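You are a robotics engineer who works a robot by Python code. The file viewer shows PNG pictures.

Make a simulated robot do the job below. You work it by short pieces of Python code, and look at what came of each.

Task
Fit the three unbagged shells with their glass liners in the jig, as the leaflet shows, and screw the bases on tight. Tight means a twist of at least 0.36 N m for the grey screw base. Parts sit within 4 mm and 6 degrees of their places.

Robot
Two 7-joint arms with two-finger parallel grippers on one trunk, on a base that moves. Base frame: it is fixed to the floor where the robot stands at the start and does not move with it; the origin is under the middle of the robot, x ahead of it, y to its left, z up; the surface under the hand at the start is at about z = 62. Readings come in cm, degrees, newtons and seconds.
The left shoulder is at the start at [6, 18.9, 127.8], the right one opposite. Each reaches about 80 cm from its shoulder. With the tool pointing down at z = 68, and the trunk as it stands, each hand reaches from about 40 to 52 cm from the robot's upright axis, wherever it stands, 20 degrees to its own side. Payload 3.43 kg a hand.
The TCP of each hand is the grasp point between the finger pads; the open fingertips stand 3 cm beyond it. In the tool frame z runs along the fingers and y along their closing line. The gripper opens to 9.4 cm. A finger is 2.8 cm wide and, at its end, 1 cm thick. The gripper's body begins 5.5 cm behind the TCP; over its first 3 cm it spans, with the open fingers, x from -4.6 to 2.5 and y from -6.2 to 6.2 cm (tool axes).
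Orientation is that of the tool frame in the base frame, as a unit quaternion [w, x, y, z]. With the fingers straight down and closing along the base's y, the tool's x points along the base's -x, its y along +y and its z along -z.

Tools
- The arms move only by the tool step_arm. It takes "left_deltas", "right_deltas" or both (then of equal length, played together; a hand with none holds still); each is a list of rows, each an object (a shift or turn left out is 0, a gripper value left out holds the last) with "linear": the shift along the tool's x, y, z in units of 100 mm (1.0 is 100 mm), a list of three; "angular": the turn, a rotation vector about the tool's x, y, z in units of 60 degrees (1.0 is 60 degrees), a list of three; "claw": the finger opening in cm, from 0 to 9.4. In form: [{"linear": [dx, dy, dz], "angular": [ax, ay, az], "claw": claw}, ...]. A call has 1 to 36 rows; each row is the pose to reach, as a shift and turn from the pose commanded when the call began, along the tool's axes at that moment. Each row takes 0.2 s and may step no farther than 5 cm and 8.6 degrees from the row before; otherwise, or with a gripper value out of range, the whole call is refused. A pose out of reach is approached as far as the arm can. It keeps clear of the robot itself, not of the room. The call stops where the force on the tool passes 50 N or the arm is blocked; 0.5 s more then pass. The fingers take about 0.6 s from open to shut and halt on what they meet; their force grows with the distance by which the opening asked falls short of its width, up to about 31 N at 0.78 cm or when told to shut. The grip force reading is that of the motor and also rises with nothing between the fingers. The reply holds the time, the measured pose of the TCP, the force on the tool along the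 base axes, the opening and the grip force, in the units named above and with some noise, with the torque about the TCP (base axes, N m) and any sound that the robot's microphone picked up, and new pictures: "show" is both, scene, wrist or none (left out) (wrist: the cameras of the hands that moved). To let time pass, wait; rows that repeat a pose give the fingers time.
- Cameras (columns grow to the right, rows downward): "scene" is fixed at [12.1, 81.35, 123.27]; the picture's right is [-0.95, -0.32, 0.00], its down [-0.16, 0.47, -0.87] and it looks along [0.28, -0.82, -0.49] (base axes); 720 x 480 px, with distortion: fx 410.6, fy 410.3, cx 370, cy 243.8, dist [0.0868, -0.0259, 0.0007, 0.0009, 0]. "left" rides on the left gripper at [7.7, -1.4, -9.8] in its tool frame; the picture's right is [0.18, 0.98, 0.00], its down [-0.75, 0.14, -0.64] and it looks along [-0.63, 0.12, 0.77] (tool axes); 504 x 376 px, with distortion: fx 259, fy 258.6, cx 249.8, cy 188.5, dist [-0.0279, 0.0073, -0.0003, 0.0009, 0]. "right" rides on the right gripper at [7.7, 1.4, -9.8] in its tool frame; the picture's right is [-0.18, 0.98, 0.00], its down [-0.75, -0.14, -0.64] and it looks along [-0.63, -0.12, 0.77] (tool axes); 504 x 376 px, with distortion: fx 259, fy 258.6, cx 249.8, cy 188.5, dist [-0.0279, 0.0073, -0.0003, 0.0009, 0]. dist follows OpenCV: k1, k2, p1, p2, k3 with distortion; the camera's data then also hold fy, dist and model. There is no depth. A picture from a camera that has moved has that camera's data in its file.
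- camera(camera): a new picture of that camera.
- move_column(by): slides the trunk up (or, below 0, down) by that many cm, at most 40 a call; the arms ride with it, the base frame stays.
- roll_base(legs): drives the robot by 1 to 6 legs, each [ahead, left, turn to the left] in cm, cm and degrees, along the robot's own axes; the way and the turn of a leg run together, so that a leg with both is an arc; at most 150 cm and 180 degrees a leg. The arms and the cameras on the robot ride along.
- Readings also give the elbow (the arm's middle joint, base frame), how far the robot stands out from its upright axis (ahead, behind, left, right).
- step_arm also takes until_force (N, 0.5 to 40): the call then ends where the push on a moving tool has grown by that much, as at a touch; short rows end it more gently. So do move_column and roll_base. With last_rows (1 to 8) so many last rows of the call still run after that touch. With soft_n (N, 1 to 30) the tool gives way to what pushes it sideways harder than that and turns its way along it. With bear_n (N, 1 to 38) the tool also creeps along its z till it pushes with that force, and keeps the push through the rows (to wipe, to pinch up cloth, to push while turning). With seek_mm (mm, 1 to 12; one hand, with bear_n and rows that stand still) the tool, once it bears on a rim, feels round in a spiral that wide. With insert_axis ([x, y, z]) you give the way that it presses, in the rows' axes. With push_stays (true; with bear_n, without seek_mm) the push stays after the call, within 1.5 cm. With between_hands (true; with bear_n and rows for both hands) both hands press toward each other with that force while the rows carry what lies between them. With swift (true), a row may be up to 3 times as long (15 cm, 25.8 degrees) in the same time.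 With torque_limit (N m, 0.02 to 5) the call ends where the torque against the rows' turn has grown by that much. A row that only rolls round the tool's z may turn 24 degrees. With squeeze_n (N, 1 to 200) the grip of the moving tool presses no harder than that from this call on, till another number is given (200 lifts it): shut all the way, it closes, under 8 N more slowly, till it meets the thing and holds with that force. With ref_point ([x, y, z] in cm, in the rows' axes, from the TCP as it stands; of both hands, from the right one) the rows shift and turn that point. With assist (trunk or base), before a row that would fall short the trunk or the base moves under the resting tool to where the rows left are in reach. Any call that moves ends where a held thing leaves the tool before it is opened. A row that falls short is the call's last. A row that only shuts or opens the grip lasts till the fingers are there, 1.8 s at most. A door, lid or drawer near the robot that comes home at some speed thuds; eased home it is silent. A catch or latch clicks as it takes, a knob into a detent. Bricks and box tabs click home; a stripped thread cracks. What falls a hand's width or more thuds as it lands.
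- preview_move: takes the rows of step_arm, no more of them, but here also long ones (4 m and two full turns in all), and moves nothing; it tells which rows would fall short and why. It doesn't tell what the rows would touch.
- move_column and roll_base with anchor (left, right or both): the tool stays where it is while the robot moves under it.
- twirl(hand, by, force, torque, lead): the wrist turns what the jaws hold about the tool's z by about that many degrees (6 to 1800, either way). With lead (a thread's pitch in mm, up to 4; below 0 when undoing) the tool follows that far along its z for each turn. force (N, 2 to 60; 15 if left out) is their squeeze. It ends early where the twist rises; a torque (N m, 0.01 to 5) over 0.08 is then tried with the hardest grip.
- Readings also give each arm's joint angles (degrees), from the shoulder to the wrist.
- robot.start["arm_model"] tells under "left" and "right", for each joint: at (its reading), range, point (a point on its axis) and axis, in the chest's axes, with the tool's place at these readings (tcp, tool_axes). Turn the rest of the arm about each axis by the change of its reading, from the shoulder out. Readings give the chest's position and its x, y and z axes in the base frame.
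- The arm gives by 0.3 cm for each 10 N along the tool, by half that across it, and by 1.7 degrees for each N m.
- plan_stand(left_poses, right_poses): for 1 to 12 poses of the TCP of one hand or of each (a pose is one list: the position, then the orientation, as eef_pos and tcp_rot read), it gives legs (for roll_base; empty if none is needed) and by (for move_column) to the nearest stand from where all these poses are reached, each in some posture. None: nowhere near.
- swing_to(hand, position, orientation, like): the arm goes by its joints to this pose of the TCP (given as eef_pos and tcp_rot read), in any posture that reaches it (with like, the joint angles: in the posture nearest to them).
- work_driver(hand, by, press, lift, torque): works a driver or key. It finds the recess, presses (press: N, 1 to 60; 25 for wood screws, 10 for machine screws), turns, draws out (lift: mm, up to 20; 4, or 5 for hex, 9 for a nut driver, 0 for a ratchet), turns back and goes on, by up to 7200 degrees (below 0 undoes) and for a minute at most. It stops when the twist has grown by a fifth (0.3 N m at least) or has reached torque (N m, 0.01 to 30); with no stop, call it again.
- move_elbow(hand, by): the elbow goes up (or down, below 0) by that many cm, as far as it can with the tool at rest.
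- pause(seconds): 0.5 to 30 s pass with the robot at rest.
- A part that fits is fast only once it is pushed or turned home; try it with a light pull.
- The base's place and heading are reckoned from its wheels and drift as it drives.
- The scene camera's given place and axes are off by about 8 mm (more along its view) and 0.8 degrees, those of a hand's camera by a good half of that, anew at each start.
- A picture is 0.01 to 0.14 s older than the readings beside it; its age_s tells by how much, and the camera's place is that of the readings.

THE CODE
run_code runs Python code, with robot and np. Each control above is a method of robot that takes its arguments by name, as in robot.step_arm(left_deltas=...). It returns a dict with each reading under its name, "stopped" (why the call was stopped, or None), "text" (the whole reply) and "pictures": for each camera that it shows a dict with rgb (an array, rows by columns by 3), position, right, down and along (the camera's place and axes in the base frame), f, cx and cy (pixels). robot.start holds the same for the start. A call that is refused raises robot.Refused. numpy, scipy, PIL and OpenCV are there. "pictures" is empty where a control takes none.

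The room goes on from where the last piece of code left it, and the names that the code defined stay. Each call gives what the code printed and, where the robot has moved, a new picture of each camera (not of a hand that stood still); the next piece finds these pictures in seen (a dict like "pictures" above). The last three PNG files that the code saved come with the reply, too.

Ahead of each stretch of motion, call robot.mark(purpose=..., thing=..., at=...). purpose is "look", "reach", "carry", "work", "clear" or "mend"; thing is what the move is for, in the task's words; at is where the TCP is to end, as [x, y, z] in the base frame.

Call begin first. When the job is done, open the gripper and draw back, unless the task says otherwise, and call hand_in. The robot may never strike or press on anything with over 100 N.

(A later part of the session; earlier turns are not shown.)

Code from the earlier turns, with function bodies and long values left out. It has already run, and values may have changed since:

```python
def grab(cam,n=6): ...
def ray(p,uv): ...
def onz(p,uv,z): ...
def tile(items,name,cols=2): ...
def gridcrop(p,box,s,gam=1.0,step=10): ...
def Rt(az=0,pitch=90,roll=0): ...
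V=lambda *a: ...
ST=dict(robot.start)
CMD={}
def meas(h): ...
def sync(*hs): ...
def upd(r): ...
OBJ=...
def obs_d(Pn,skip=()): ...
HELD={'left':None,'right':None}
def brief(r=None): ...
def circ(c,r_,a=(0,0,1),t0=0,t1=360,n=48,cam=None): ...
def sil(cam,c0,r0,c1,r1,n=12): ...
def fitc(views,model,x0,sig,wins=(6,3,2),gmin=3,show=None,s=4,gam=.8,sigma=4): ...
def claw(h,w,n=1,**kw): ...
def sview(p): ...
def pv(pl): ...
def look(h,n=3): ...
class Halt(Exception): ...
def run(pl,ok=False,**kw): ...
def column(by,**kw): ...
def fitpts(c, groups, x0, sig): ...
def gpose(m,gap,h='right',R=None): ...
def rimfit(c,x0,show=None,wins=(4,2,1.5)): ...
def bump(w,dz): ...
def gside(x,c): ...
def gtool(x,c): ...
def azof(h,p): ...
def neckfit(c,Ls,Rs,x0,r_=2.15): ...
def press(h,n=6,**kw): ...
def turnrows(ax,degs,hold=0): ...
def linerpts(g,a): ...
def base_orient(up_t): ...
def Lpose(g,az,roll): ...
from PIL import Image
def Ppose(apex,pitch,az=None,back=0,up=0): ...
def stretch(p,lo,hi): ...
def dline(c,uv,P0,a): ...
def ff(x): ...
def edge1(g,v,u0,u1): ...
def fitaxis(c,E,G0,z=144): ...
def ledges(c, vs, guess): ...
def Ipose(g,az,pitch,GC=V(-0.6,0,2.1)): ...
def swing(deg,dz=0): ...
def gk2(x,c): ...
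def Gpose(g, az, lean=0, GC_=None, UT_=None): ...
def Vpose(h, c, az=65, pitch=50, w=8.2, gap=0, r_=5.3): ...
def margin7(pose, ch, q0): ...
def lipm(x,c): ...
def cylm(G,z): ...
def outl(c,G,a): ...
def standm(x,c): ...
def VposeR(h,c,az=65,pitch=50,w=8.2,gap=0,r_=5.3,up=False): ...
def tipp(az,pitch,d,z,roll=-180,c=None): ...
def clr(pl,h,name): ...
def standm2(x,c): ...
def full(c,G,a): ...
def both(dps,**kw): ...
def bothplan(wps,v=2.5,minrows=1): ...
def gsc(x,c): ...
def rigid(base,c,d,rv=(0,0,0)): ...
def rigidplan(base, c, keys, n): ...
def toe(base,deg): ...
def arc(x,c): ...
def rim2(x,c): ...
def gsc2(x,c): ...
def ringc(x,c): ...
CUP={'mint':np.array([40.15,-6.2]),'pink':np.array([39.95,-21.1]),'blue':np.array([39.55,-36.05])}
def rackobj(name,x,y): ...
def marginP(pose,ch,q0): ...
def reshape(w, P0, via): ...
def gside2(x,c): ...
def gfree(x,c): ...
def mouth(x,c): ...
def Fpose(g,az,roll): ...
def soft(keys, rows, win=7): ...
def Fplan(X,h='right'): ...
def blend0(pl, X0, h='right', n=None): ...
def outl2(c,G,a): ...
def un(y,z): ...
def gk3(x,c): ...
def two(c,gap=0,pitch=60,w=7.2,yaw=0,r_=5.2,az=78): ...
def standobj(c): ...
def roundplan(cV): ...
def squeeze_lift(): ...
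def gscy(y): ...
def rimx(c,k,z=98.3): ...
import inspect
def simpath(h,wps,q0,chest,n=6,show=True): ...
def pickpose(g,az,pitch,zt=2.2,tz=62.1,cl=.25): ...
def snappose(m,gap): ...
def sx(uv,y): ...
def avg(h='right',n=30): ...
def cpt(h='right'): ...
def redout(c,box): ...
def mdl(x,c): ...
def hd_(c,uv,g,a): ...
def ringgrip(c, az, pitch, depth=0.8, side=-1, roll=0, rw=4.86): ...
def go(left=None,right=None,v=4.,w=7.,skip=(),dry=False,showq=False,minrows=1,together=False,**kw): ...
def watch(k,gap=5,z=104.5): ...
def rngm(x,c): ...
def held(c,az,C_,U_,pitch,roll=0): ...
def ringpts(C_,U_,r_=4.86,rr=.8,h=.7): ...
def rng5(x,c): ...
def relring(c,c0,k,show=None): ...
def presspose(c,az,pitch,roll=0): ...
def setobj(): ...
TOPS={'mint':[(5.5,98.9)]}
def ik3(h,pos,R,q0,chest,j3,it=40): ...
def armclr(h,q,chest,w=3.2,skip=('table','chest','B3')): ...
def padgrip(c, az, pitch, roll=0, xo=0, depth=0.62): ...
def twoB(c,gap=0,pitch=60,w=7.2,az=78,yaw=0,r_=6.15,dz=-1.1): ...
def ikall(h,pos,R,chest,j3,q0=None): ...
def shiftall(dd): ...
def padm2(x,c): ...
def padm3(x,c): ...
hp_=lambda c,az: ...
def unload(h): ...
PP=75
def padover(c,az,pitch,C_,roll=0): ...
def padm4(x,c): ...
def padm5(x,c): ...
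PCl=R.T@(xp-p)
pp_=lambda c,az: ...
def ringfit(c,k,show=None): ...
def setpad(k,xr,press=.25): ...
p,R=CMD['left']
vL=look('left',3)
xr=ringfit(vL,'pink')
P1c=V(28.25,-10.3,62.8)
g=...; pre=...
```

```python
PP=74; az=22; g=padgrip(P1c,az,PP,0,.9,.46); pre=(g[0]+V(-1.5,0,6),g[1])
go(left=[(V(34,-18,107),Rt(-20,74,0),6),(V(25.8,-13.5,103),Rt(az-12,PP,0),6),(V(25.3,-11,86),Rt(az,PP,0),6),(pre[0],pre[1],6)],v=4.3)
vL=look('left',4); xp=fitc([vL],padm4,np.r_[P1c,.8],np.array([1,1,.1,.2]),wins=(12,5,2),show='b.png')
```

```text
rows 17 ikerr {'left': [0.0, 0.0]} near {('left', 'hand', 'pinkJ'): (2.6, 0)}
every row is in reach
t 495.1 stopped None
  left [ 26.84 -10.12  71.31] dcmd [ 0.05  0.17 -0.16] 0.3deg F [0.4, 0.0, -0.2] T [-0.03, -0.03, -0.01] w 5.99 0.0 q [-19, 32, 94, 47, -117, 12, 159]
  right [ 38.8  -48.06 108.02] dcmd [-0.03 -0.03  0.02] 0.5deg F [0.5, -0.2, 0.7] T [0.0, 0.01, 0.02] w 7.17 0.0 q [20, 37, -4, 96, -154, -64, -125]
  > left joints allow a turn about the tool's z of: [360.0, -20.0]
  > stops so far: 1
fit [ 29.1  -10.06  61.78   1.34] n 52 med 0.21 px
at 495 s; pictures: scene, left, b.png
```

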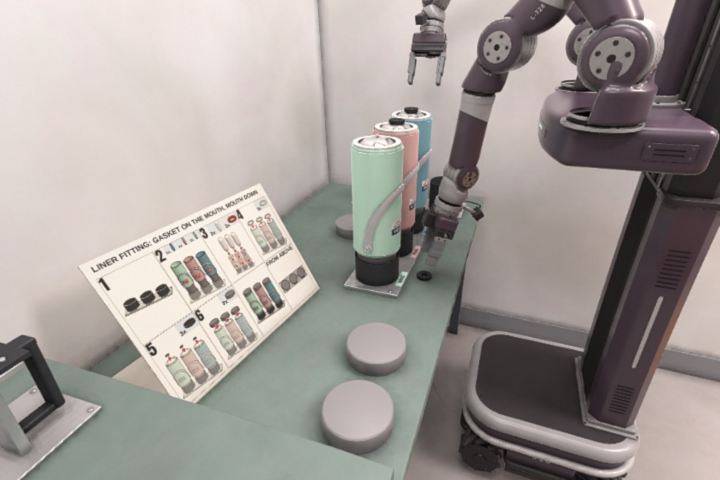

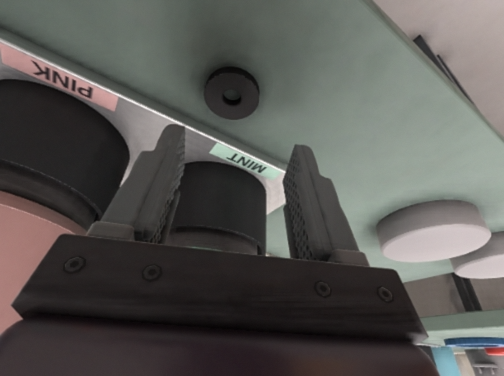

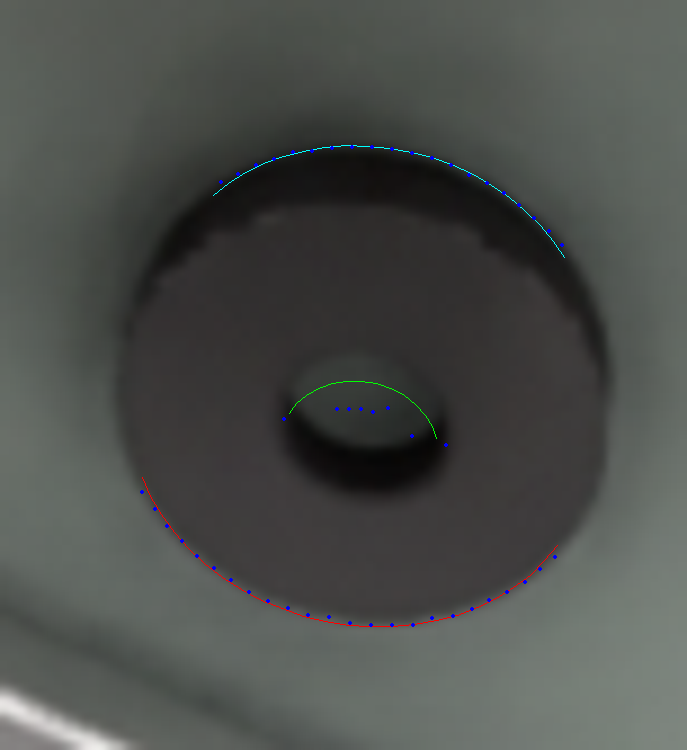

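```python
xp=fitc([vL],lambda x,c:padm5(V(x[0],x[1],62.8),c),onz(vL,(231.5,96),62.8)[:2],np.array([1,1.]),wins=(4,2,1.5)); P1c=np.r_[xp,62.8]
gridcrop(vL,(365,180,504,290),8).save('a.png')
g=padgrip(P1c,22,PP,0,.9,.46)
go(left=[(g[0]+V(-.2,0,2),g[1],5.8),(g[0],g[1],5.6)],v=2.2,minrows=5)
vB=vL
p,R=meas('left'); print('left corner z',(p+R@V(1.4,0,3))[2])
claw('left',0,1)
vL=look('left',4); xp=fitc([vL],padm5,P1c,np.array([.5,.5,.05]),wins=(4,2,1.5),show='b.png'); p,R=meas('left'); PCl=R.T@(xp-p); PUl=R.T@V(0,0,1); print(PCl,PUl)
```

```text
fit [ 28.24 -10.41] n 58 med 0.02 px
rows 5 ikerr {'left': [0.0, 0.0]} near {('left', 'hand', 'pinkJ'): (2.8, 2), ('left', 'hand', 'table'): (0.3, 4)}
every row is in reach
t 496.8 stopped None
  left [ 28.29 -10.45  65.57] dcmd [ 0.01 -0.06  0.1 ] 0.2deg F [0.2, 0.3, 0.5] T [0.0, -0.01, 0.03] w 5.6 0.1 q [-19, 52, 86, 35, -119, 12, 160]
  right [ 38.84 -48.07 108.  ] dcmd [ 0.01 -0.04  0.  ] 0.5deg F [-0.2, -0.1, 0.0] T [-0.01, 0.0, 0.01] w 7.17 0.1 q [20, 37, -4, 96, -154, -64, -125]
  > left joints allow a turn about the tool's z of: [360.0, -40.0]
  > stops so far: 1
left corner z 62.3012265511399
t 497.9 stopped None
  left [ 28.26 -10.42  65.6 ] dcmd [-0.03  0.03  0.03] 0.4deg F [0.7, 0.0, -0.2] T [0.0, 0.0, 0.0] w 3.84 30.8 q [-19, 52, 86, 35, -119, 12, 160]
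  right [ 38.82 -48.06 108.01] dcmd [-0.01 -0.03  0.01] 0.5deg F [-0.1, 0.3, -0.3] T [0.01, 0.0, 0.02] w 7.17 0.0 q [20, 37, -4, 96, -154, -64, -125]
  > left_mean force: [0.26, -0.15, 0.09]
  > right_mean force: [0.02, -0.18, -0.1]
  > left joints allow a turn about the tool's z of: [360.0, -40.0]
  > stops so far: 1
fit [ 28.27 -10.43  62.73] n 58 med 0.03 px
[ 0.79 -0.01  2.76] [-0.28 -0.   -0.96]
at 498 s; pictures: scene, left, a.png, b.png
```

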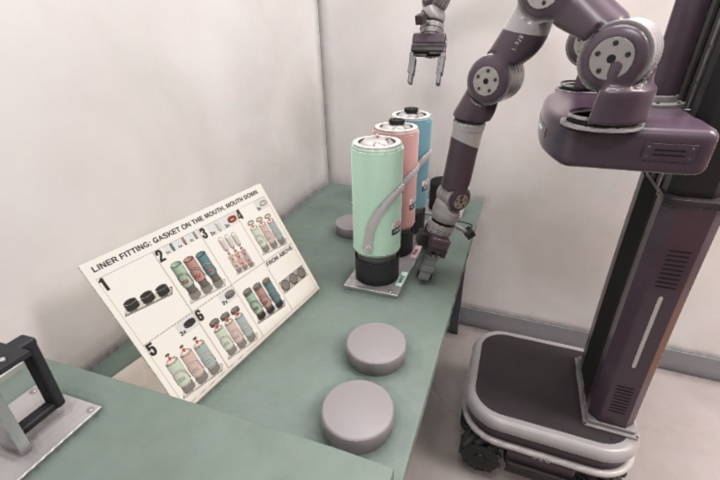

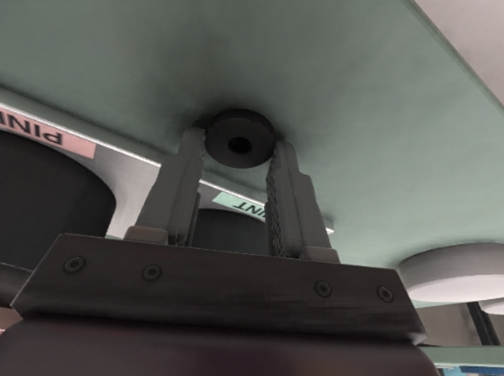

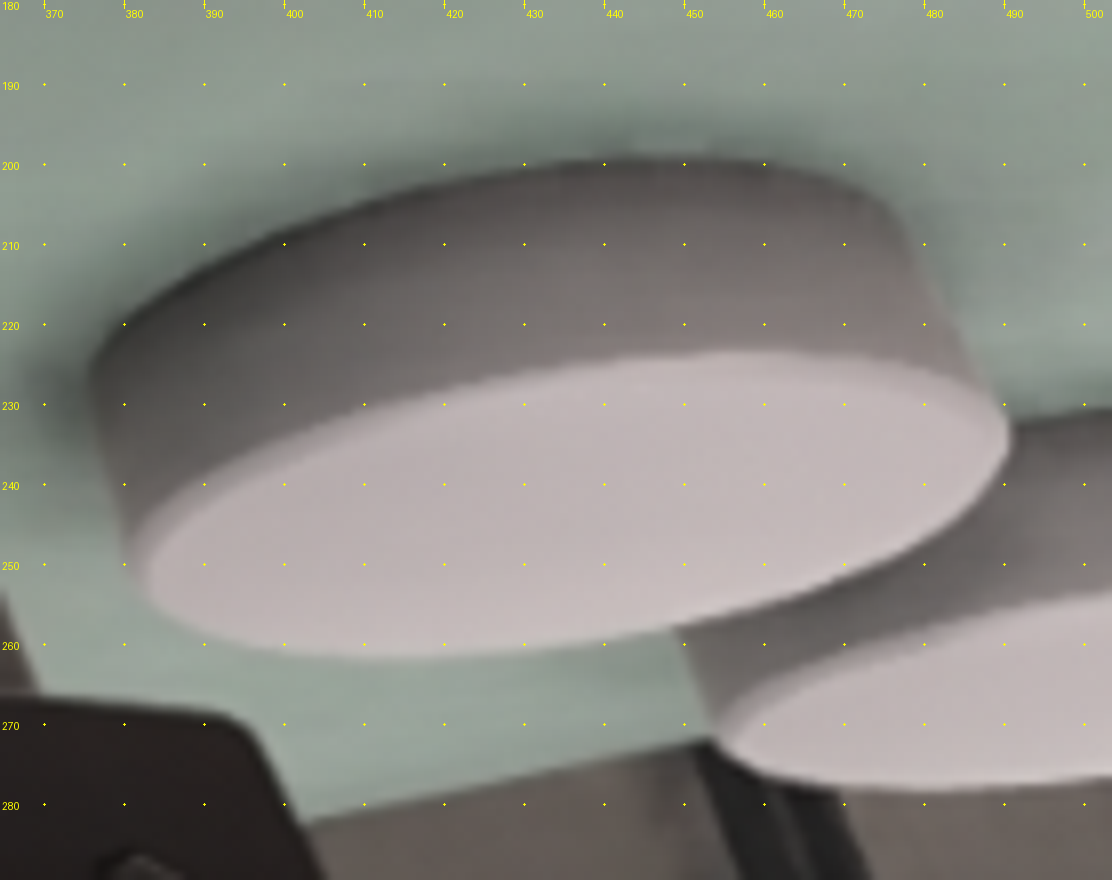

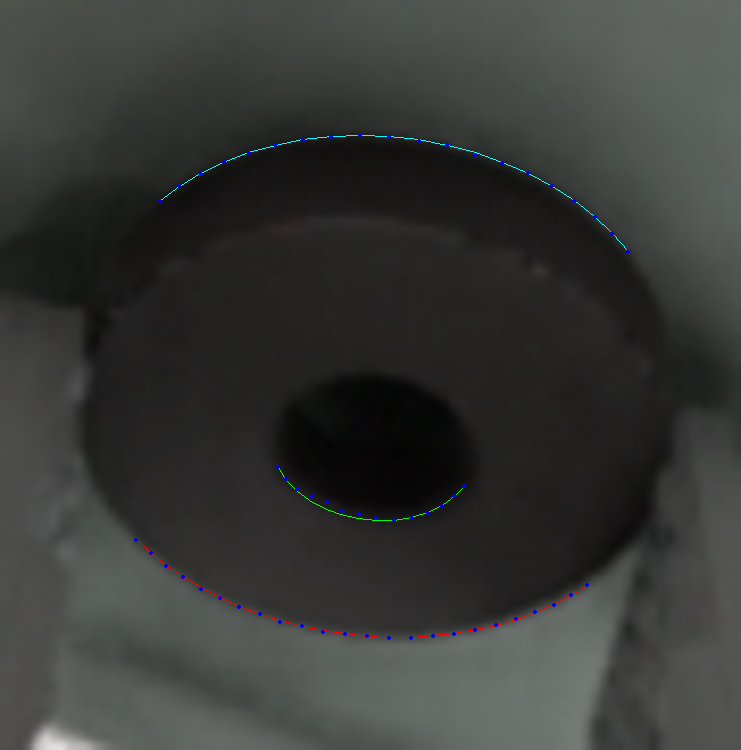

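```python
HELD['left']=np.array([np.r_[PCl+V(x,y,.4),.5] for x,y in((1.5,0),(-1.5,0),(0,1.5),(0,-1.5))])
robot.mark(purpose='carry',thing='third black pad onto the mint liner\'s pip',at=pp_(np.r_[CUP['mint'],100.3],-5)[0].round(1).tolist())
c0=xp.copy()
go(left=[pp_(c0+V(-1.5,0,4),22),pp_(V(25.5,-10,82),22),pp_(V(26.5,-9,101),12),pp_(V(33,-7.5,105),2),pp_(np.r_[CUP['mint'],102.8],-5)],v=4.3,showq=4)
vL=look('left',4); p,R=meas('left'); print(p+R@PCl); xr=ringfit(vL,'mint','a.png')
def basem2(x,c): return [circ(V(x[0],x[1],x[3]),x[2]-.2,cam=c,t0=110,t1=250,n=30),circ(V(x[0],x[1],62.0),x[2],cam=c,t0=-70,t1=70,n=30)]+sil(c,V(x[0],x[1],62.3),x[2],V(x[0],x[1],x[3]-.6),x[2],6)
xB=fitc([vB],basem2,np.array([31.6,20.6,6.15,65.1]),np.array([1,1,.3,.4]),wins=(6,3,1.5),show='b.png')
```

```text
left 0 [ 28. -10.  67.] [ -20.   48.   88.   37. -118.   12.  159.] 0.0 0.0
left 4 [ 26. -10.  82.] [ -21.    7.   84.   81. -112.   12.  155.] 0.0 0.0
left 8 [26. -9. 99.] [-19.  15.  12. 139. -84.   9. 118.] 0.0 0.0
left 12 [ 35.  -7. 108.] [ -7.  15.   3. 121.  -4.  24.   9.] 0.0 0.0
left 14 [ 40.  -6. 106.] [ -4.  24.   2. 112.   1.  25.  -2.] 0.0 0.0
rows 15 ikerr {'left': [0.0, 0.0]} near {('left', 'hand', 'table'): (1.7, 0), ('left', 'held', 'table'): (0.7, 0), ('left', 'held', 'mintJ'): (1.3, 14), ('left', 'hand', 'mintJ'): (2.1, 14)}
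every row is in reach
t 501.4 stopped None
  left [ 40.31  -6.11 105.92] dcmd [ 0.14 -0.    0.25] 0.3deg F [0.4, 0.4, 0.4] T [0.02, -0.01, 0.0] w 3.84 30.3 q [-3, 32, -14, 121, 1, 24, -2]
  right [ 38.8  -48.04 108.02] dcmd [-0.03 -0.01  0.02] 0.5deg F [-0.6, 0.8, -0.5] T [0.0, 0.03, -0.01] w 7.17 0.1 q [20, 36, -4, 95, -154, -64, -125]
  > left joints allow a turn about the tool's z of: [170.0, -170.0]
  > stops so far: 1
[ 40.32  -6.12 103.05]
fit [40.44 -5.96 98.76  0.02 -0.  ] n 76 med 0.22 px
fit [31.63 20.52  5.94 65.41] n 72 med 0.02 px
at 501 s; pictures: scene, left, a.png, b.png
```

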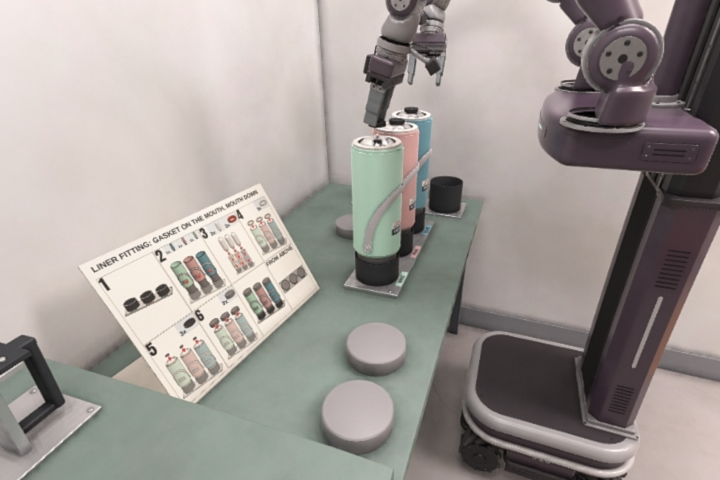

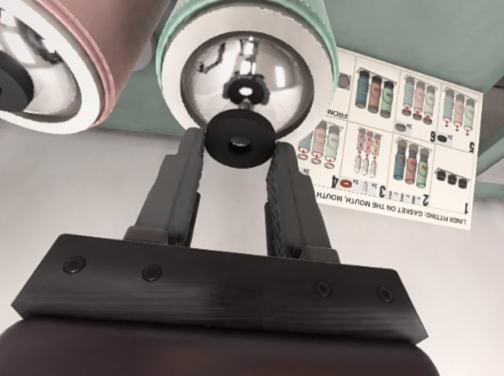

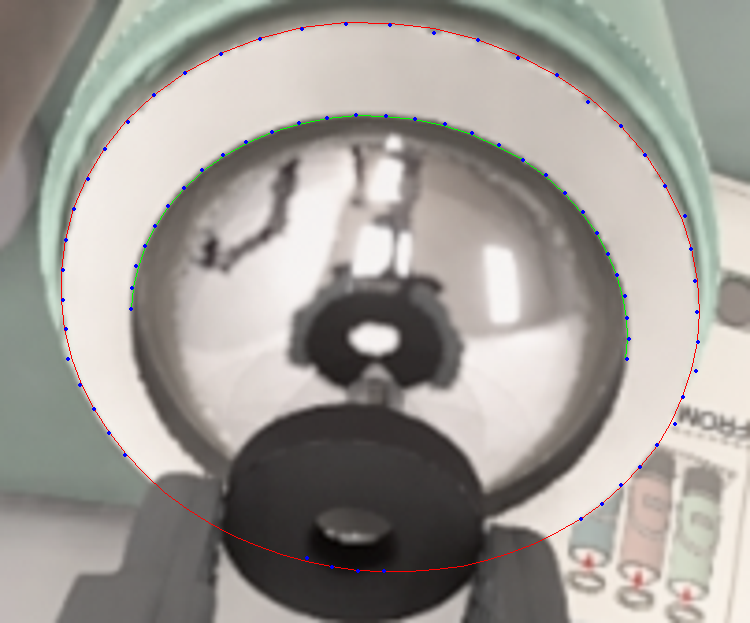

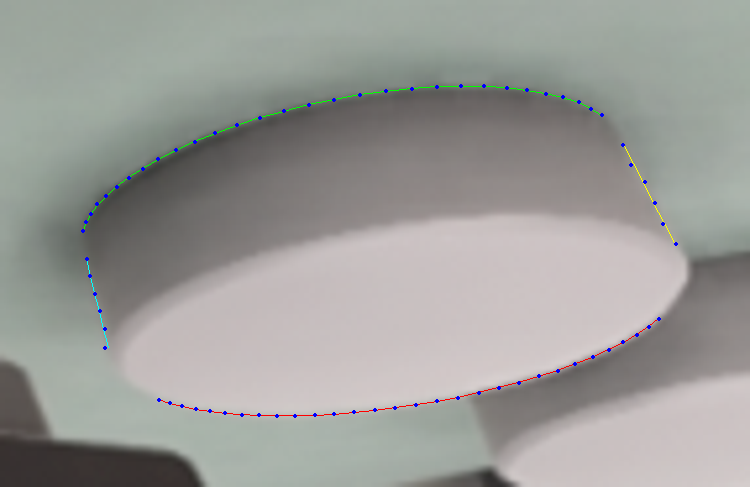

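```python
setpad('mint',xr,.08)
```

```text
[ 0.11  0.16 -2.83]
t 502.9 stopped None
  left [ 40.41  -5.95 103.32] dcmd [-0.01  0.    0.23] 0.1deg F [-0.3, 0.8, 9.8] T [0.0, 0.07, 0.03] w 3.84 31.0 q [-2, 35, -12, 121, 1, 20, -3]
  right [ 38.8  -48.06 108.  ] dcmd [-0.03 -0.03  0.  ] 0.5deg F [-0.3, 0.0, -0.3] T [0.0, -0.05, -0.04] w 7.17 0.0 q [20, 36, -4, 95, -154, -64, -125]
  > left_mean force: [-0.3, 0.36, 8.97]
  > right_mean force: [0.16, 0.15, -0.3]
  > left joints allow a turn about the tool's z of: [170.0, -170.0]
  > stops so far: 1
pad top [ 40.43  -5.96 100.45]
at 503 s; pictures: scene, left, a.png
```

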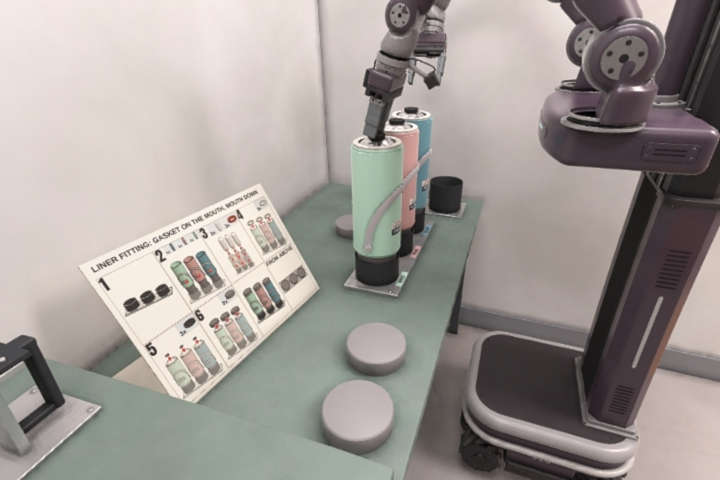

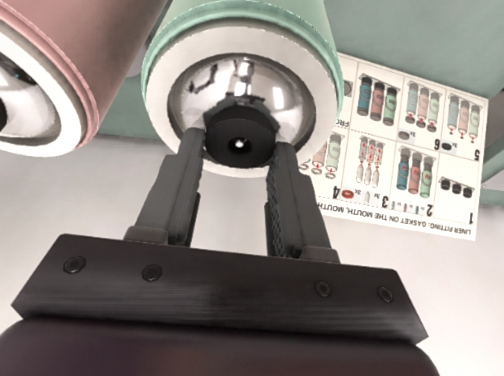

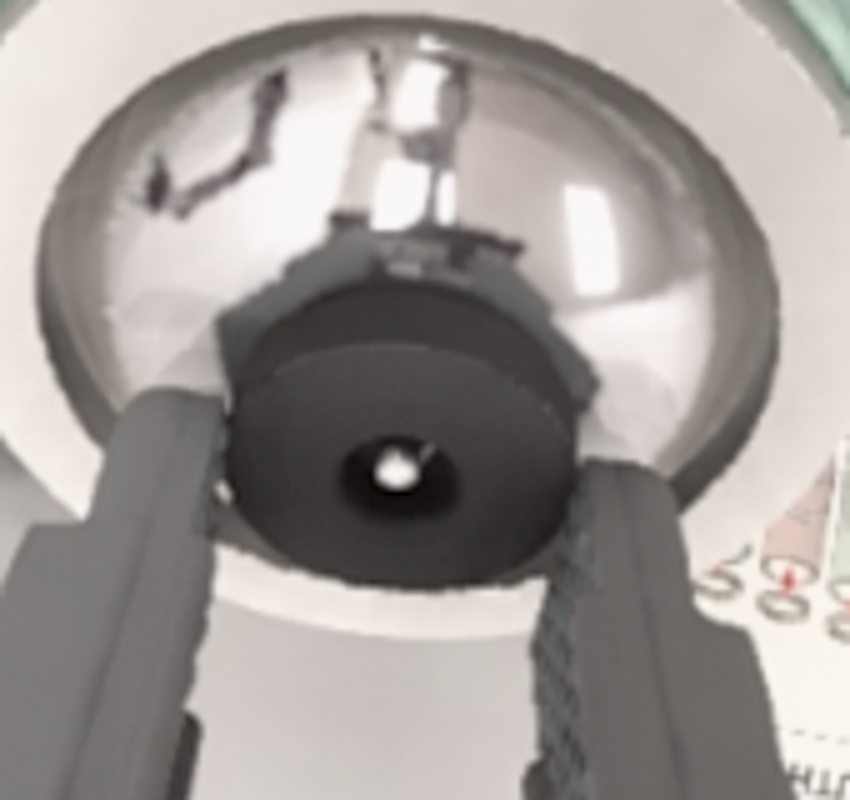

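```python
unload('left'); HELD['left']=None; TOPS['mint']=[(5.5,98.9),(2,100.45)]; setobj()
robot.mark(purpose='clear',thing='third black pad on the mint liner',at=[40.4,-6.0,105.7])
p,R=CMD['left']
run({'left':(np.array([p+V(0,0,z) for z in(.3,.35,.5,1.4,2.8)]),np.array([R]*5),np.array([0,5.4,5.8,6.2,6.6]))},ok=True)
vL=look('left',3); Image.fromarray(vL['rgb']).crop((0,0,350,210)).resize((1050,630),Image.BICUBIC).save('a.png')
gridcrop(vB,(390,255,504,376),8).save('b.png')
p_=grab('scene',4); cS=sview(p_)
for z in(70,72,74,76,78,80): print(z,[onz(cS,uv,z)[:2].round(1).tolist() for uv in((393,470),(200,404),(40,354))])
B1c=V(31.63,20.52,65.4); PB_=65
def twoB(c,gap=0,w=7.2,yaw=0,dz=-1.45): return two(np.array(c,float)+V(0,0,dz),gap,PB_,w,yaw,5.95,90)
ch=V(-14,20.5,116.4)
for h,q0 in(('left',[-18,26,-5,105,36,44,-82]),('right',[8,25,-6,108,-144,-55,-107])):
    simpath(h,[('%d'%z,twoB(B1c+V(0,0,z))[h][:2]) for z in(41,20,0,20,41,36)],q0,ch,n=8)
```

```text
t 504.6 stopped None
  left [ 40.52  -6.02 105.72] dcmd [ 0.11 -0.07  0.01] 0.3deg F [-0.2, -0.2, -0.2] T [0.0, 0.05, -0.02] w 6.66 0.0 q [-2, 32, -13, 120, 1, 25, -2]
  right [ 38.82 -48.04 108.02] dcmd [-0.01 -0.01  0.02] 0.5deg F [-0.2, 0.9, -0.6] T [-0.02, -0.01, 0.03] w 7.17 0.1 q [20, 36, -4, 95, -154, -64, -125]
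  > left joints allow a turn about the tool's z of: [170.0, -170.0]
  > stops so far: 1
70 [[20.3, 47.9], [51.7, 47.0], [85.3, 46.2]]
72 [[20.0, 49.1], [50.2, 48.3], [82.6, 47.5]]
74 [[19.7, 50.4], [48.7, 49.6], [79.8, 48.8]]
76 [[19.4, 51.7], [47.2, 50.9], [77.1, 50.1]]
78 [[19.1, 52.9], [45.7, 52.2], [74.3, 51.5]]
80 [[18.8, 54.2], [44.2, 53.5], [71.6, 52.8]]
  41       [  -5.   30.   -1.  107.   35.   48. -110.] 0.0 0.0
  20       [  -5.   53.   12.   98.   61.   29. -142.] 0.0 0.0
  0        [  -4.   89.   13.   66.   69.   27. -152.] 0.0 0.0
  20       [  -5.   53.   13.   97.   60.   29. -142.] 0.0 0.0
  41       [  -5.   30.   -2.  107.   35.   48. -110.] 0.0 0.0
  36       [  -5.   35.    1.  108.   39.   41. -117.] 0.0 0.0
  41       [  -4.   31.   -3.  108. -145.  -48. -110.] 0.0 0.0
  20       [  -4.   54.   10.   99. -119.  -29. -143.] 0.0 0.0
  0        [  -4.   89.   12.   67. -111.  -27. -152.] 0.0 0.0
  20       [  -4.   54.   12.   98. -119.  -29. -143.] 0.0 0.0
  41       [  -4.   30.   -2.  108. -145.  -48. -110.] 0.0 0.0
  36       [  -4.   35.    1.  108. -140.  -42. -117.] 0.0 0.0
at 505 s; pictures: scene, left, a.png, b.png
```

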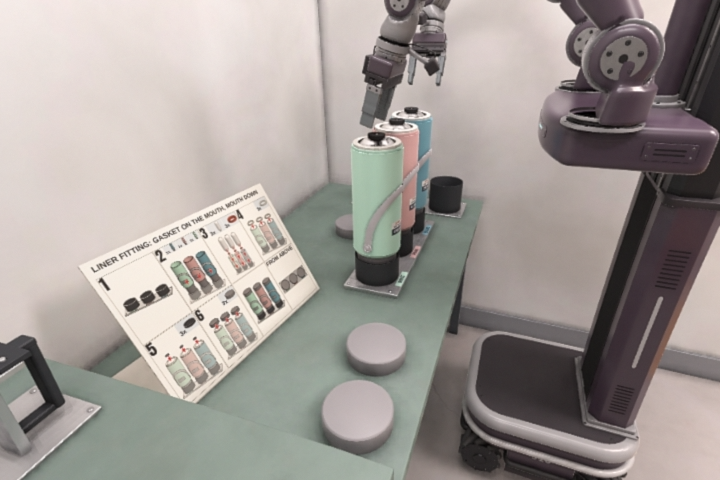

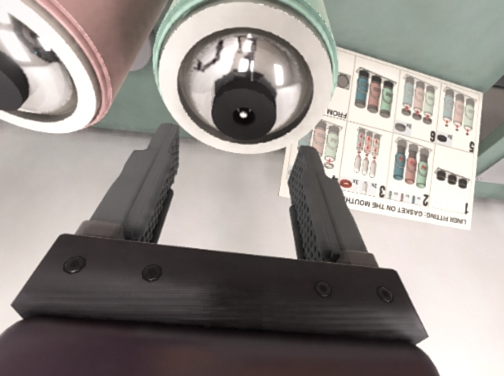

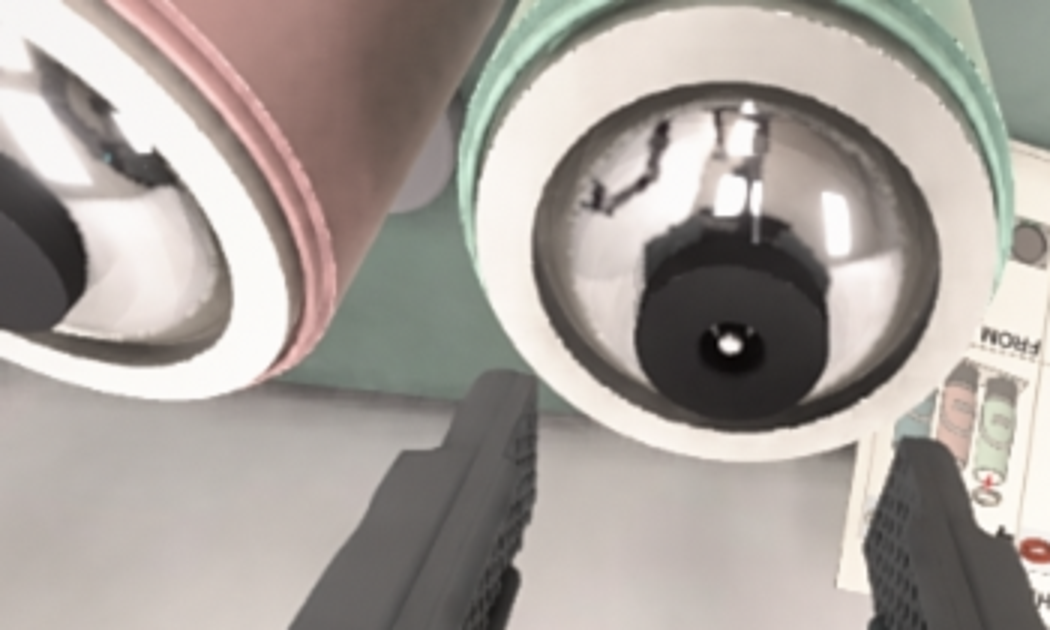

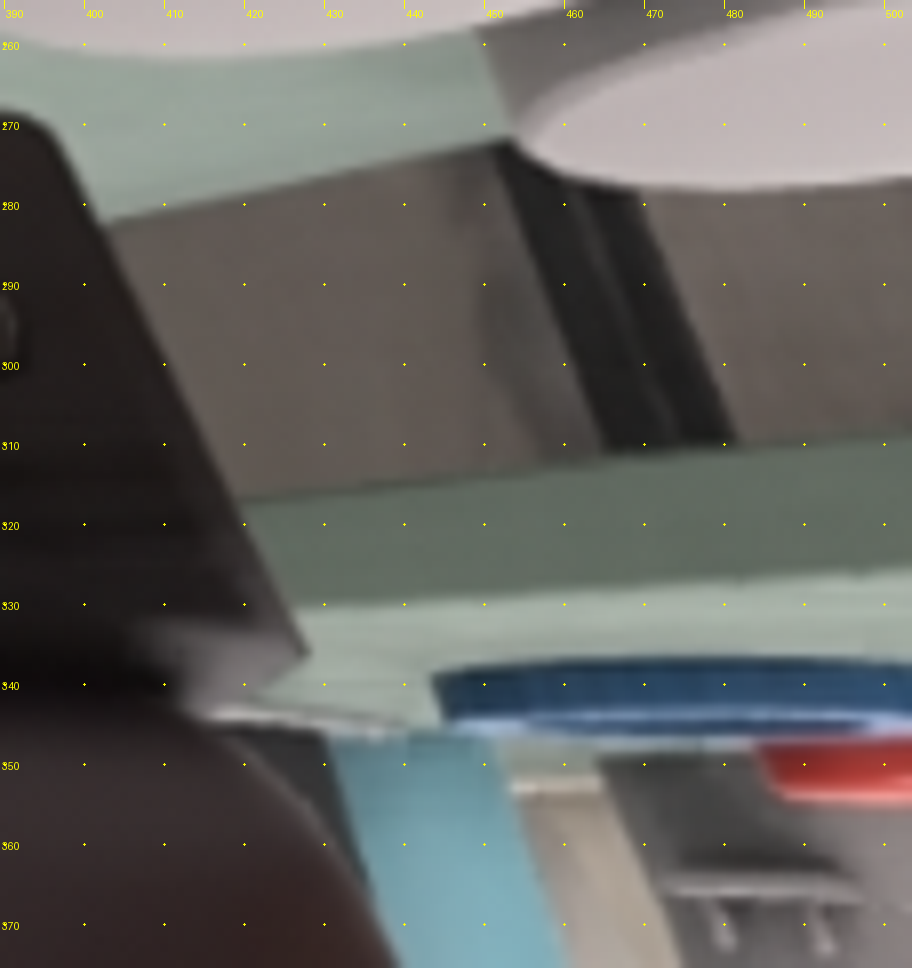

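```python
for y in(47,49,51):
    for uv in((430,330.3),(500,326),(430,316)):
        d=ray(vB,uv)[0]; o=vB['position']; print(y,(o+d*(y-o[1])/d[1]).round(1),end=' ')
    print()
ch=np.array(ST['chest position']); off=V(ch[0]+14,ch[1]-20.5,0)
T_=twoB(B1c+V(0,0,42)+off,2.0); print(T_['left'][0],T_['right'][0])
robot.mark(purpose='reach',thing='first grey base, with both hands',at=twoB(B1c)['left'][0].round(1).tolist())
pl=go(left=[(V(39,-9,108),Rt(-40,70,0),7.2),T_['left']],right=[T_['right']],showq=4,dry=True)
```

```text
47 [48.1 47.  71.7] 47 [36.4 47.  71.8] 47 [47.2 47.  69.1] 
49 [49.1 49.  71.4] 49 [37.1 49.  71.6] 49 [48.2 49.  68.8] 
51 [50.1 51.  71.2] 51 [37.7 51.  71.3] 51 [49.2 51.  68.5] 
[ 37.07 -13.02 108.05] [ 37.07 -31.46 108.05]
left 0 [ 40.  -6. 106.] [ -4.  30.  -9. 117.   2.  25.  -6.] 0.0 0.0
right 0 [ 39. -48. 108.] [  20.   36.   -3.   96. -154.  -63. -125.] 0.0 0.0
left 4 [ 39.  -8. 108.] [ -2.  26.  -7. 118.  22.  28. -49.] 0.0 0.0
right 4 [ 38. -42. 108.] [  14.   33.   -2.  101. -151.  -59. -121.] 0.0 0.0
left 8 [ 38. -11. 108.] [ -1.  27.  -6. 116.  32.  37. -84.] 0.0 0.0
right 8 [ 38. -37. 108.] [   7.   30.   -2.  105. -149.  -55. -117.] 0.0 0.0
left 12 [ 37. -13. 108.] [  -2.   31.   -6.  110.   33.   49. -109.] 0.0 0.0
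right 12 [ 37. -32. 108.] [  -1.   29.   -1.  107. -147.  -51. -112.] 0.0 0.0
left 13 [ 37. -13. 108.] [  -2.   31.   -7.  109.   33.   50. -111.] 0.0 0.0
right 13 [ 37. -31. 108.] [  -1.   29.   -1.  107. -147.  -51. -111.] 0.0 0.0
rows 14 ikerr {'left': [0.0, 0.0], 'right': [0.0, 0.0]} near {('left', 'hand', 'mintJ'): (2.7, 0)}
every row is in reach
at 505 s; pictures: scene
```

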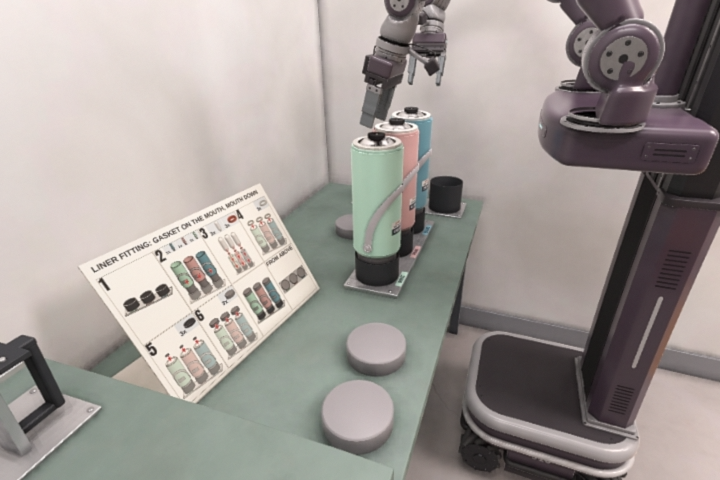

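```python
src=inspect.getsource(obs_d).replace("np.maximum(47-Pn[:,1],Pn[:,2]-80)","np.max([48.2-Pn[:,1],Pn[:,2]-71.8,19-Pn[:,0]],0)")
exec(src)
run(pl)
r=upd(robot.roll_base(legs=[[-4.9,42.6,0]])); sync(); brief(); print(r['text'][-260:])
vR=look('right',3); vL=look('left',3)
```

```text
t 507.7 stopped None
  left [ 37.07 -12.93 107.96] dcmd [ 0.    0.09 -0.09] 0.2deg F [0.2, -0.2, 0.5] T [0.02, 0.03, 0.0] w 7.25 0.1 q [0, 33, -12, 114, 34, 50, -112]
  right [ 37.1  -31.3  108.22] dcmd [0.03 0.16 0.17] 0.5deg F [-0.2, -1.5, 0.5] T [0.01, 0.06, -0.02] w 7.17 0.0 q [-2, 28, 0, 105, -147, -51, -111]
  > left joints allow a turn about the tool's z of: [60.0, -280.0]
  > right joints allow a turn about the tool's z of: [280.0, -60.0]
  > stops so far: 1
t 510.5 stopped None
  left [ 32.76  31.08 107.93] dcmd [0. 0. 0.] 0.0deg F [1.0, -0.5, 0.6] T [0.01, 0.01, -0.03] w 7.25 0.2 q [0, 33, -12, 114, 34, 50, -112]
  right [ 33.05  12.58 108.16] dcmd [0. 0. 0.] 0.0deg F [0.2, 0.4, -0.4] T [-0.01, 0.0, 0.01] w 7.17 0.0 q [-2, 28, 0, 105, -147, -51, -111]
  > stops so far: 1
k travel left (down, up): [-73.6, 25.4]
robot x, y, heading: [-13.17, 21.67, -0.1]
stands out: [51.2, 24.8, 25.3, 25.8]
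chest position: [-12.76, 21.41, 116.34]
chest axes: [[1.0, -0.0045, -0.0021], [0.0045, 1.0, 0.0013], [0.0021, -0.0013, 1.0]]
stops so far: 1
at 510 s; pictures: scene, right, left
```

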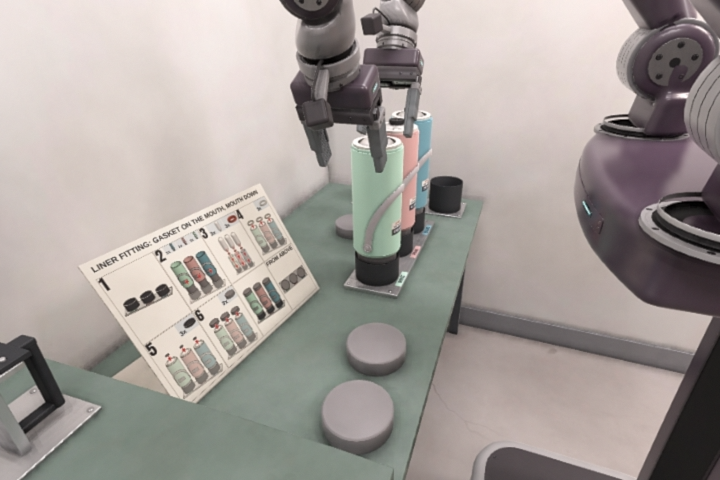

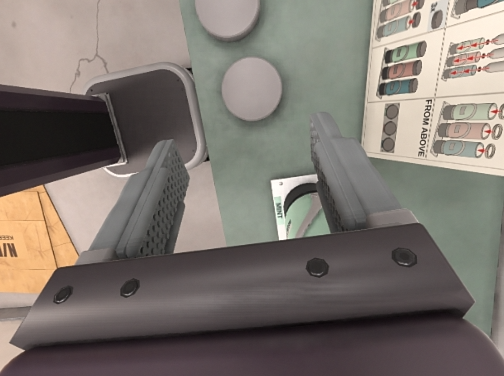

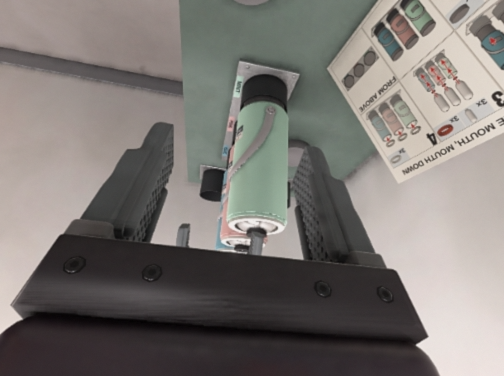

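```python
def basetop(x,c): return [circ(V(x[0],x[1],65.25),5.88,cam=c,t0=70,t1=290,n=50)]
xB1=fitc([vR],basetop,onz(vR,(252,88),65.3)[:2],np.array([1,1.]),wins=(4,2,1.5),show='a.png')
xB2=fitc([vR],lambda x,c:[circ(V(x[0],x[1],65.25),5.88,n=60)],np.array([29.8,36.8]),np.array([1,1.]),wins=(4,2,1.5),show='b.png')
dd=xB1-B1c[:2]; print('drift',dd); shiftall(dd*.7); B1c=np.r_[xB1,65.4]; OBJ['B1']=[(*xB1,6,62,65.4)]; OBJ['B2']=[(*xB2,6,62,65.4)]
T1=twoB(B1c+V(0,0,8),2.0); T2=twoB(B1c,1.3)
pl=go(left=[T1['left'],T2['left']],right=[T1['right'],T2['right']],together=True,showq=4,dry=True,v=4.4)
```

```text
fit [32.05 21.7 ] n 50 med 0.05 px
fit [30.11 37.58] n 29 med 0.07 px
drift [0.42 1.18]
left 0 [ 33.  31. 107.] [  -1.   34.   -9.  112.   35.   48. -113.] 0.0 0.0
right 0 [ 33.  13. 107.] [  -2.   29.    1.  106. -145.  -49. -113.] 0.0 0.0
left 4 [32. 31. 91.] [  -1.   50.    1.  109.   55.   31. -139.] 0.0 0.0
right 4 [32. 12. 91.] [  -2.   44.   12.  102. -127.  -32. -137.] 0.0 0.0
left 8 [32. 31. 75.] [  -1.   74.    8.   90.   73.   26. -160.] 0.0 0.0
right 8 [32. 12. 75.] [  -2.   68.   20.   82. -110.  -27. -156.] 0.0 0.0
left 11 [32. 30. 66.] [  -2.   90.    7.   73.   73.   26. -158.] 0.0 0.0
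right 11 [32. 13. 66.] [  -3.   86.   18.   65. -110.  -27. -155.] 0.0 0.0
rows 12 ikerr {'left': [0.0, 0.0], 'right': [0.0, 0.0]} near {('right', 'hand', 'mintJ'): (0.8, 9), ('right', 'arm', 'mintJ'): (0.6, 9), ('left', 'hand', 'B2'): (0.4, 11), ('left', 'hand', 'B1'): (1.3, 11), ('left', 'hand', 'table'): (0.9, 11), ('right', 'hand', 'B1'): (1.3, 11), ('right', 'hand', 'table'): (0.9, 11)}
every row is in reach
at 510 s; pictures: scene, a.png, b.png
```

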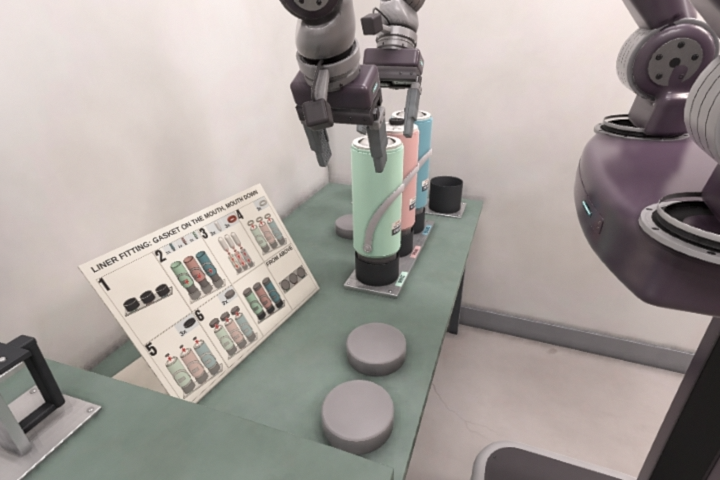

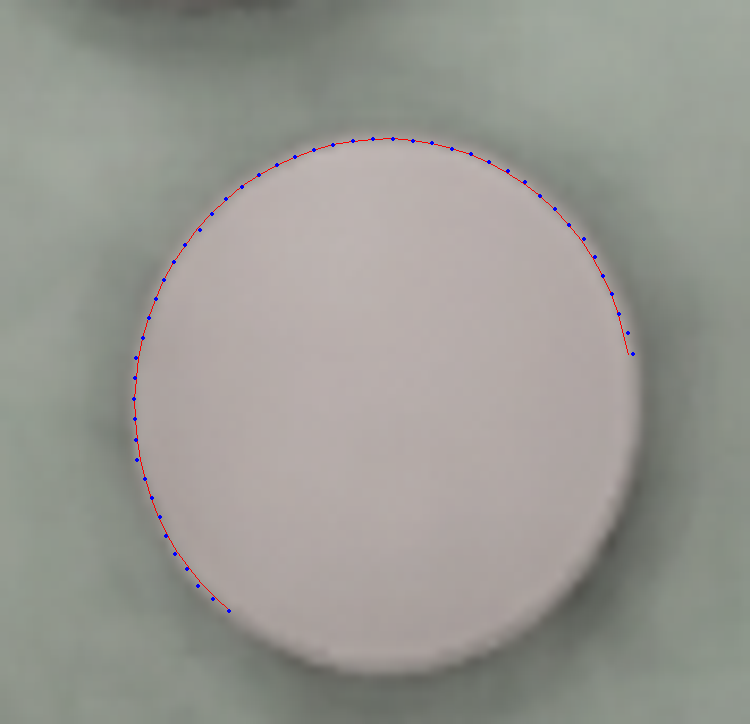

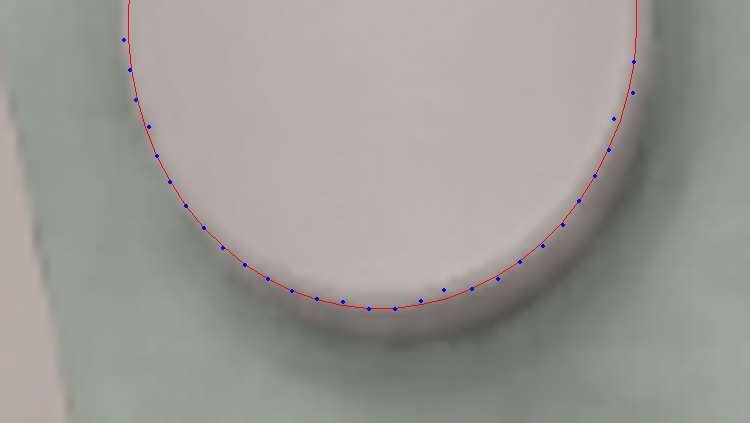

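```python
import inspect
cs=robot.camera(camera='scene')['pictures']['scene']; cl=robot.camera(camera='left')['pictures']['left']; cr=robot.camera(camera='right')['pictures']['right']
Image.fromarray(cs['rgb']).resize((1440,960),Image.BICUBIC).save('s.png')
tile([Image.fromarray(c['rgb']).resize((756,564),Image.BICUBIC) for c in (cl,cr)],'h.png')
```

```text
at 510 s; pictures: s.png, h.png
```

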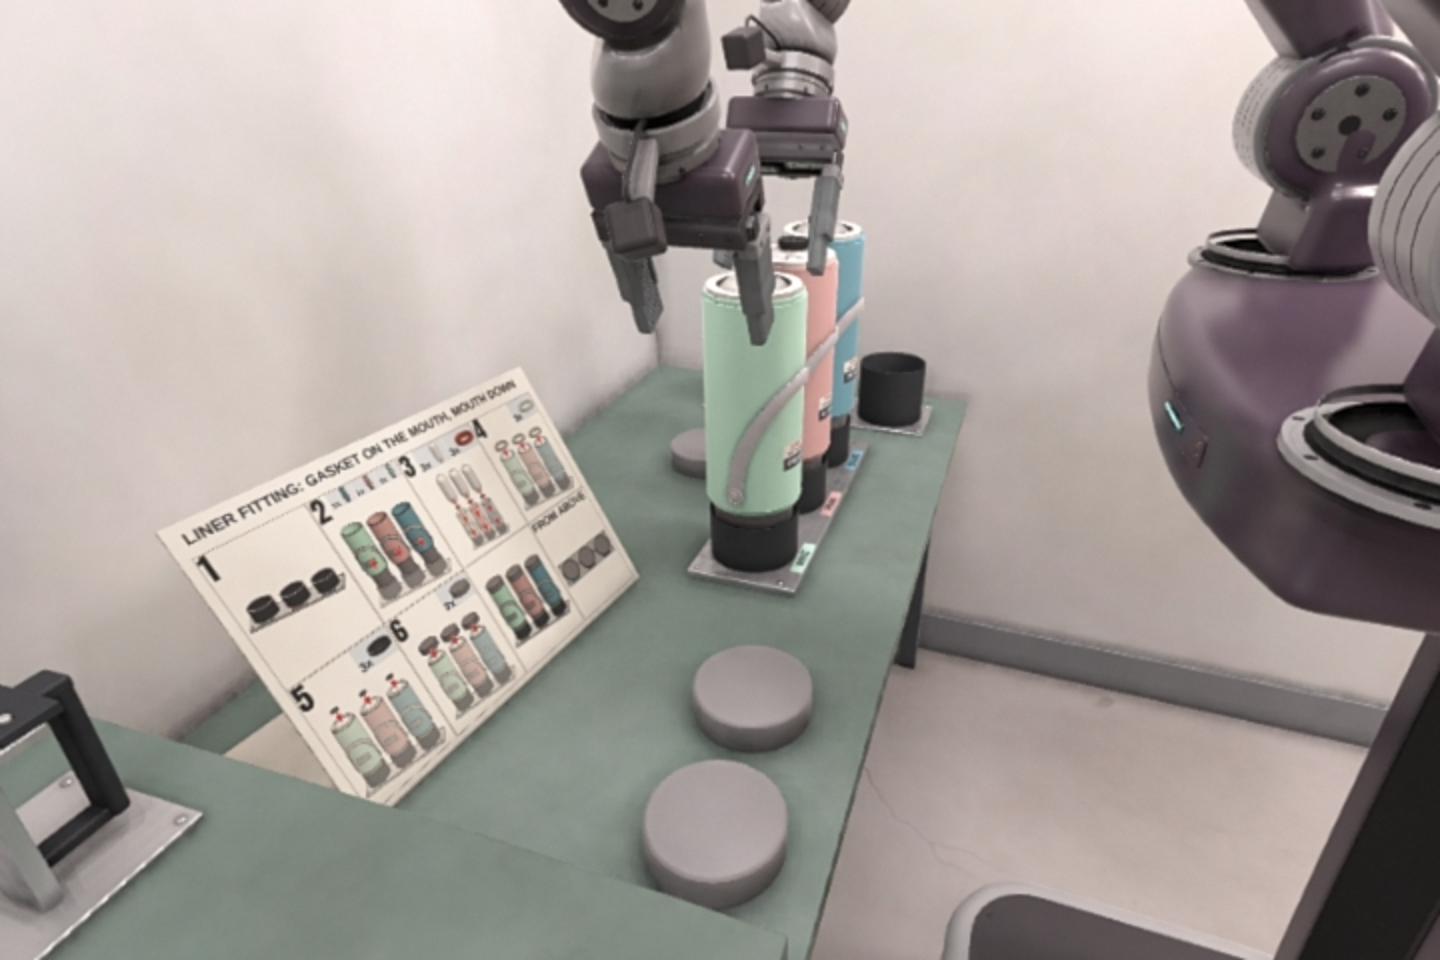

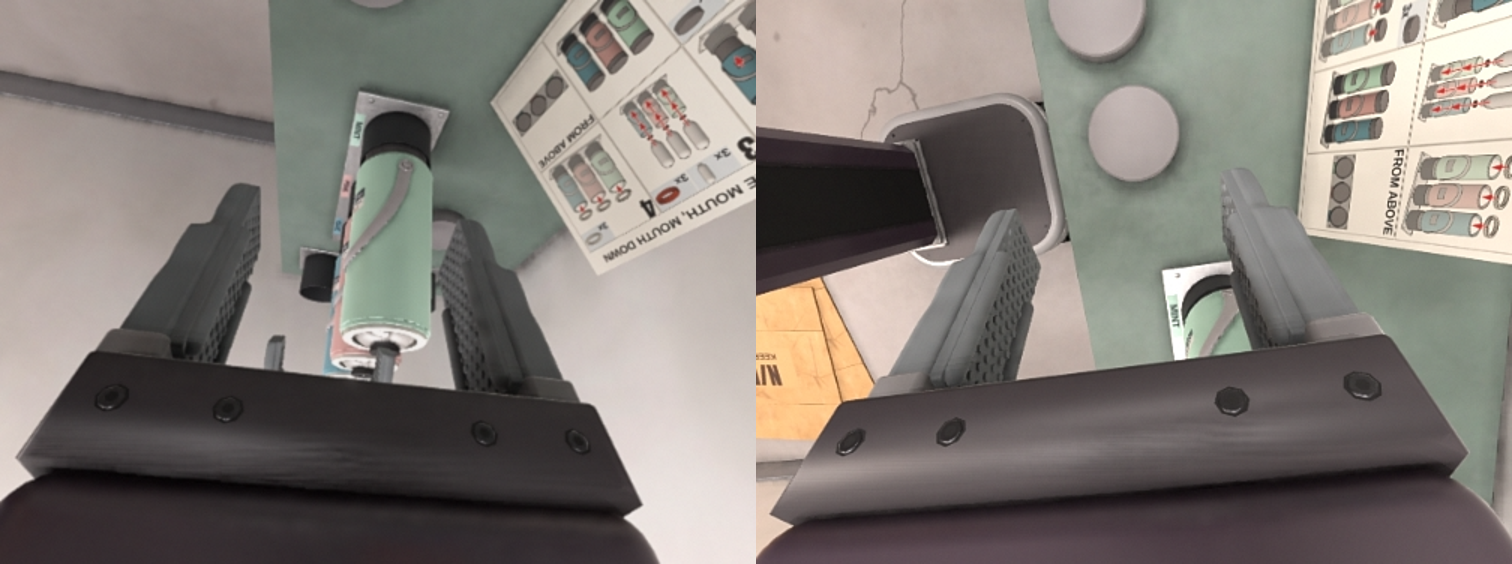

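```python
cr=look('right',3)
x=fitc([cr],basetop,B1c[:2].copy(),np.array([.5,.5]),wins=(5,2,1.5),show='f.png')
T1=twoB(B1c+V(0,0,5),0.9)
pl=go(left=[T1['left']],right=[T1['right']],dry=True,showq=4,together=True)
T2=twoB(B1c,0.7)
```

```text
fit [32.04 21.69] n 50 med 0.05 px
left 0 [ 33.  31. 107.] [  -1.   34.   -9.  112.   35.   48. -113.] 0.0 0.0
right 0 [ 33.  13. 107.] [  -2.   29.    1.  106. -145.  -49. -113.] 0.0 0.0
left 4 [32. 31. 91.] [  -2.   50.    0.  109.   54.   31. -137.] 0.0 0.0
right 4 [33. 13. 92.] [  -2.   44.   12.  102. -127.  -32. -136.] 0.0 0.0
left 8 [32. 30. 76.] [  -3.   72.    8.   91.   73.   26. -159.] 0.0 0.0
right 8 [32. 13. 76.] [  -3.   66.   20.   83. -109.  -27. -155.] 0.0 0.0
left 10 [32. 30. 71.] [  -3.   80.    9.   82.   75.   26. -160.] 0.0 0.0
right 10 [32. 14. 71.] [  -3.   75.   20.   75. -108.  -26. -157.] 0.0 0.0
rows 11 ikerr {'left': [0.0, 0.0], 'right': [0.0, 0.0]} near {('right', 'hand', 'mintJ'): (1.5, 9), ('right', 'arm', 'mintJ'): (1.3, 9)}
every row is in reach
at 510 s; pictures: scene, f.png
```

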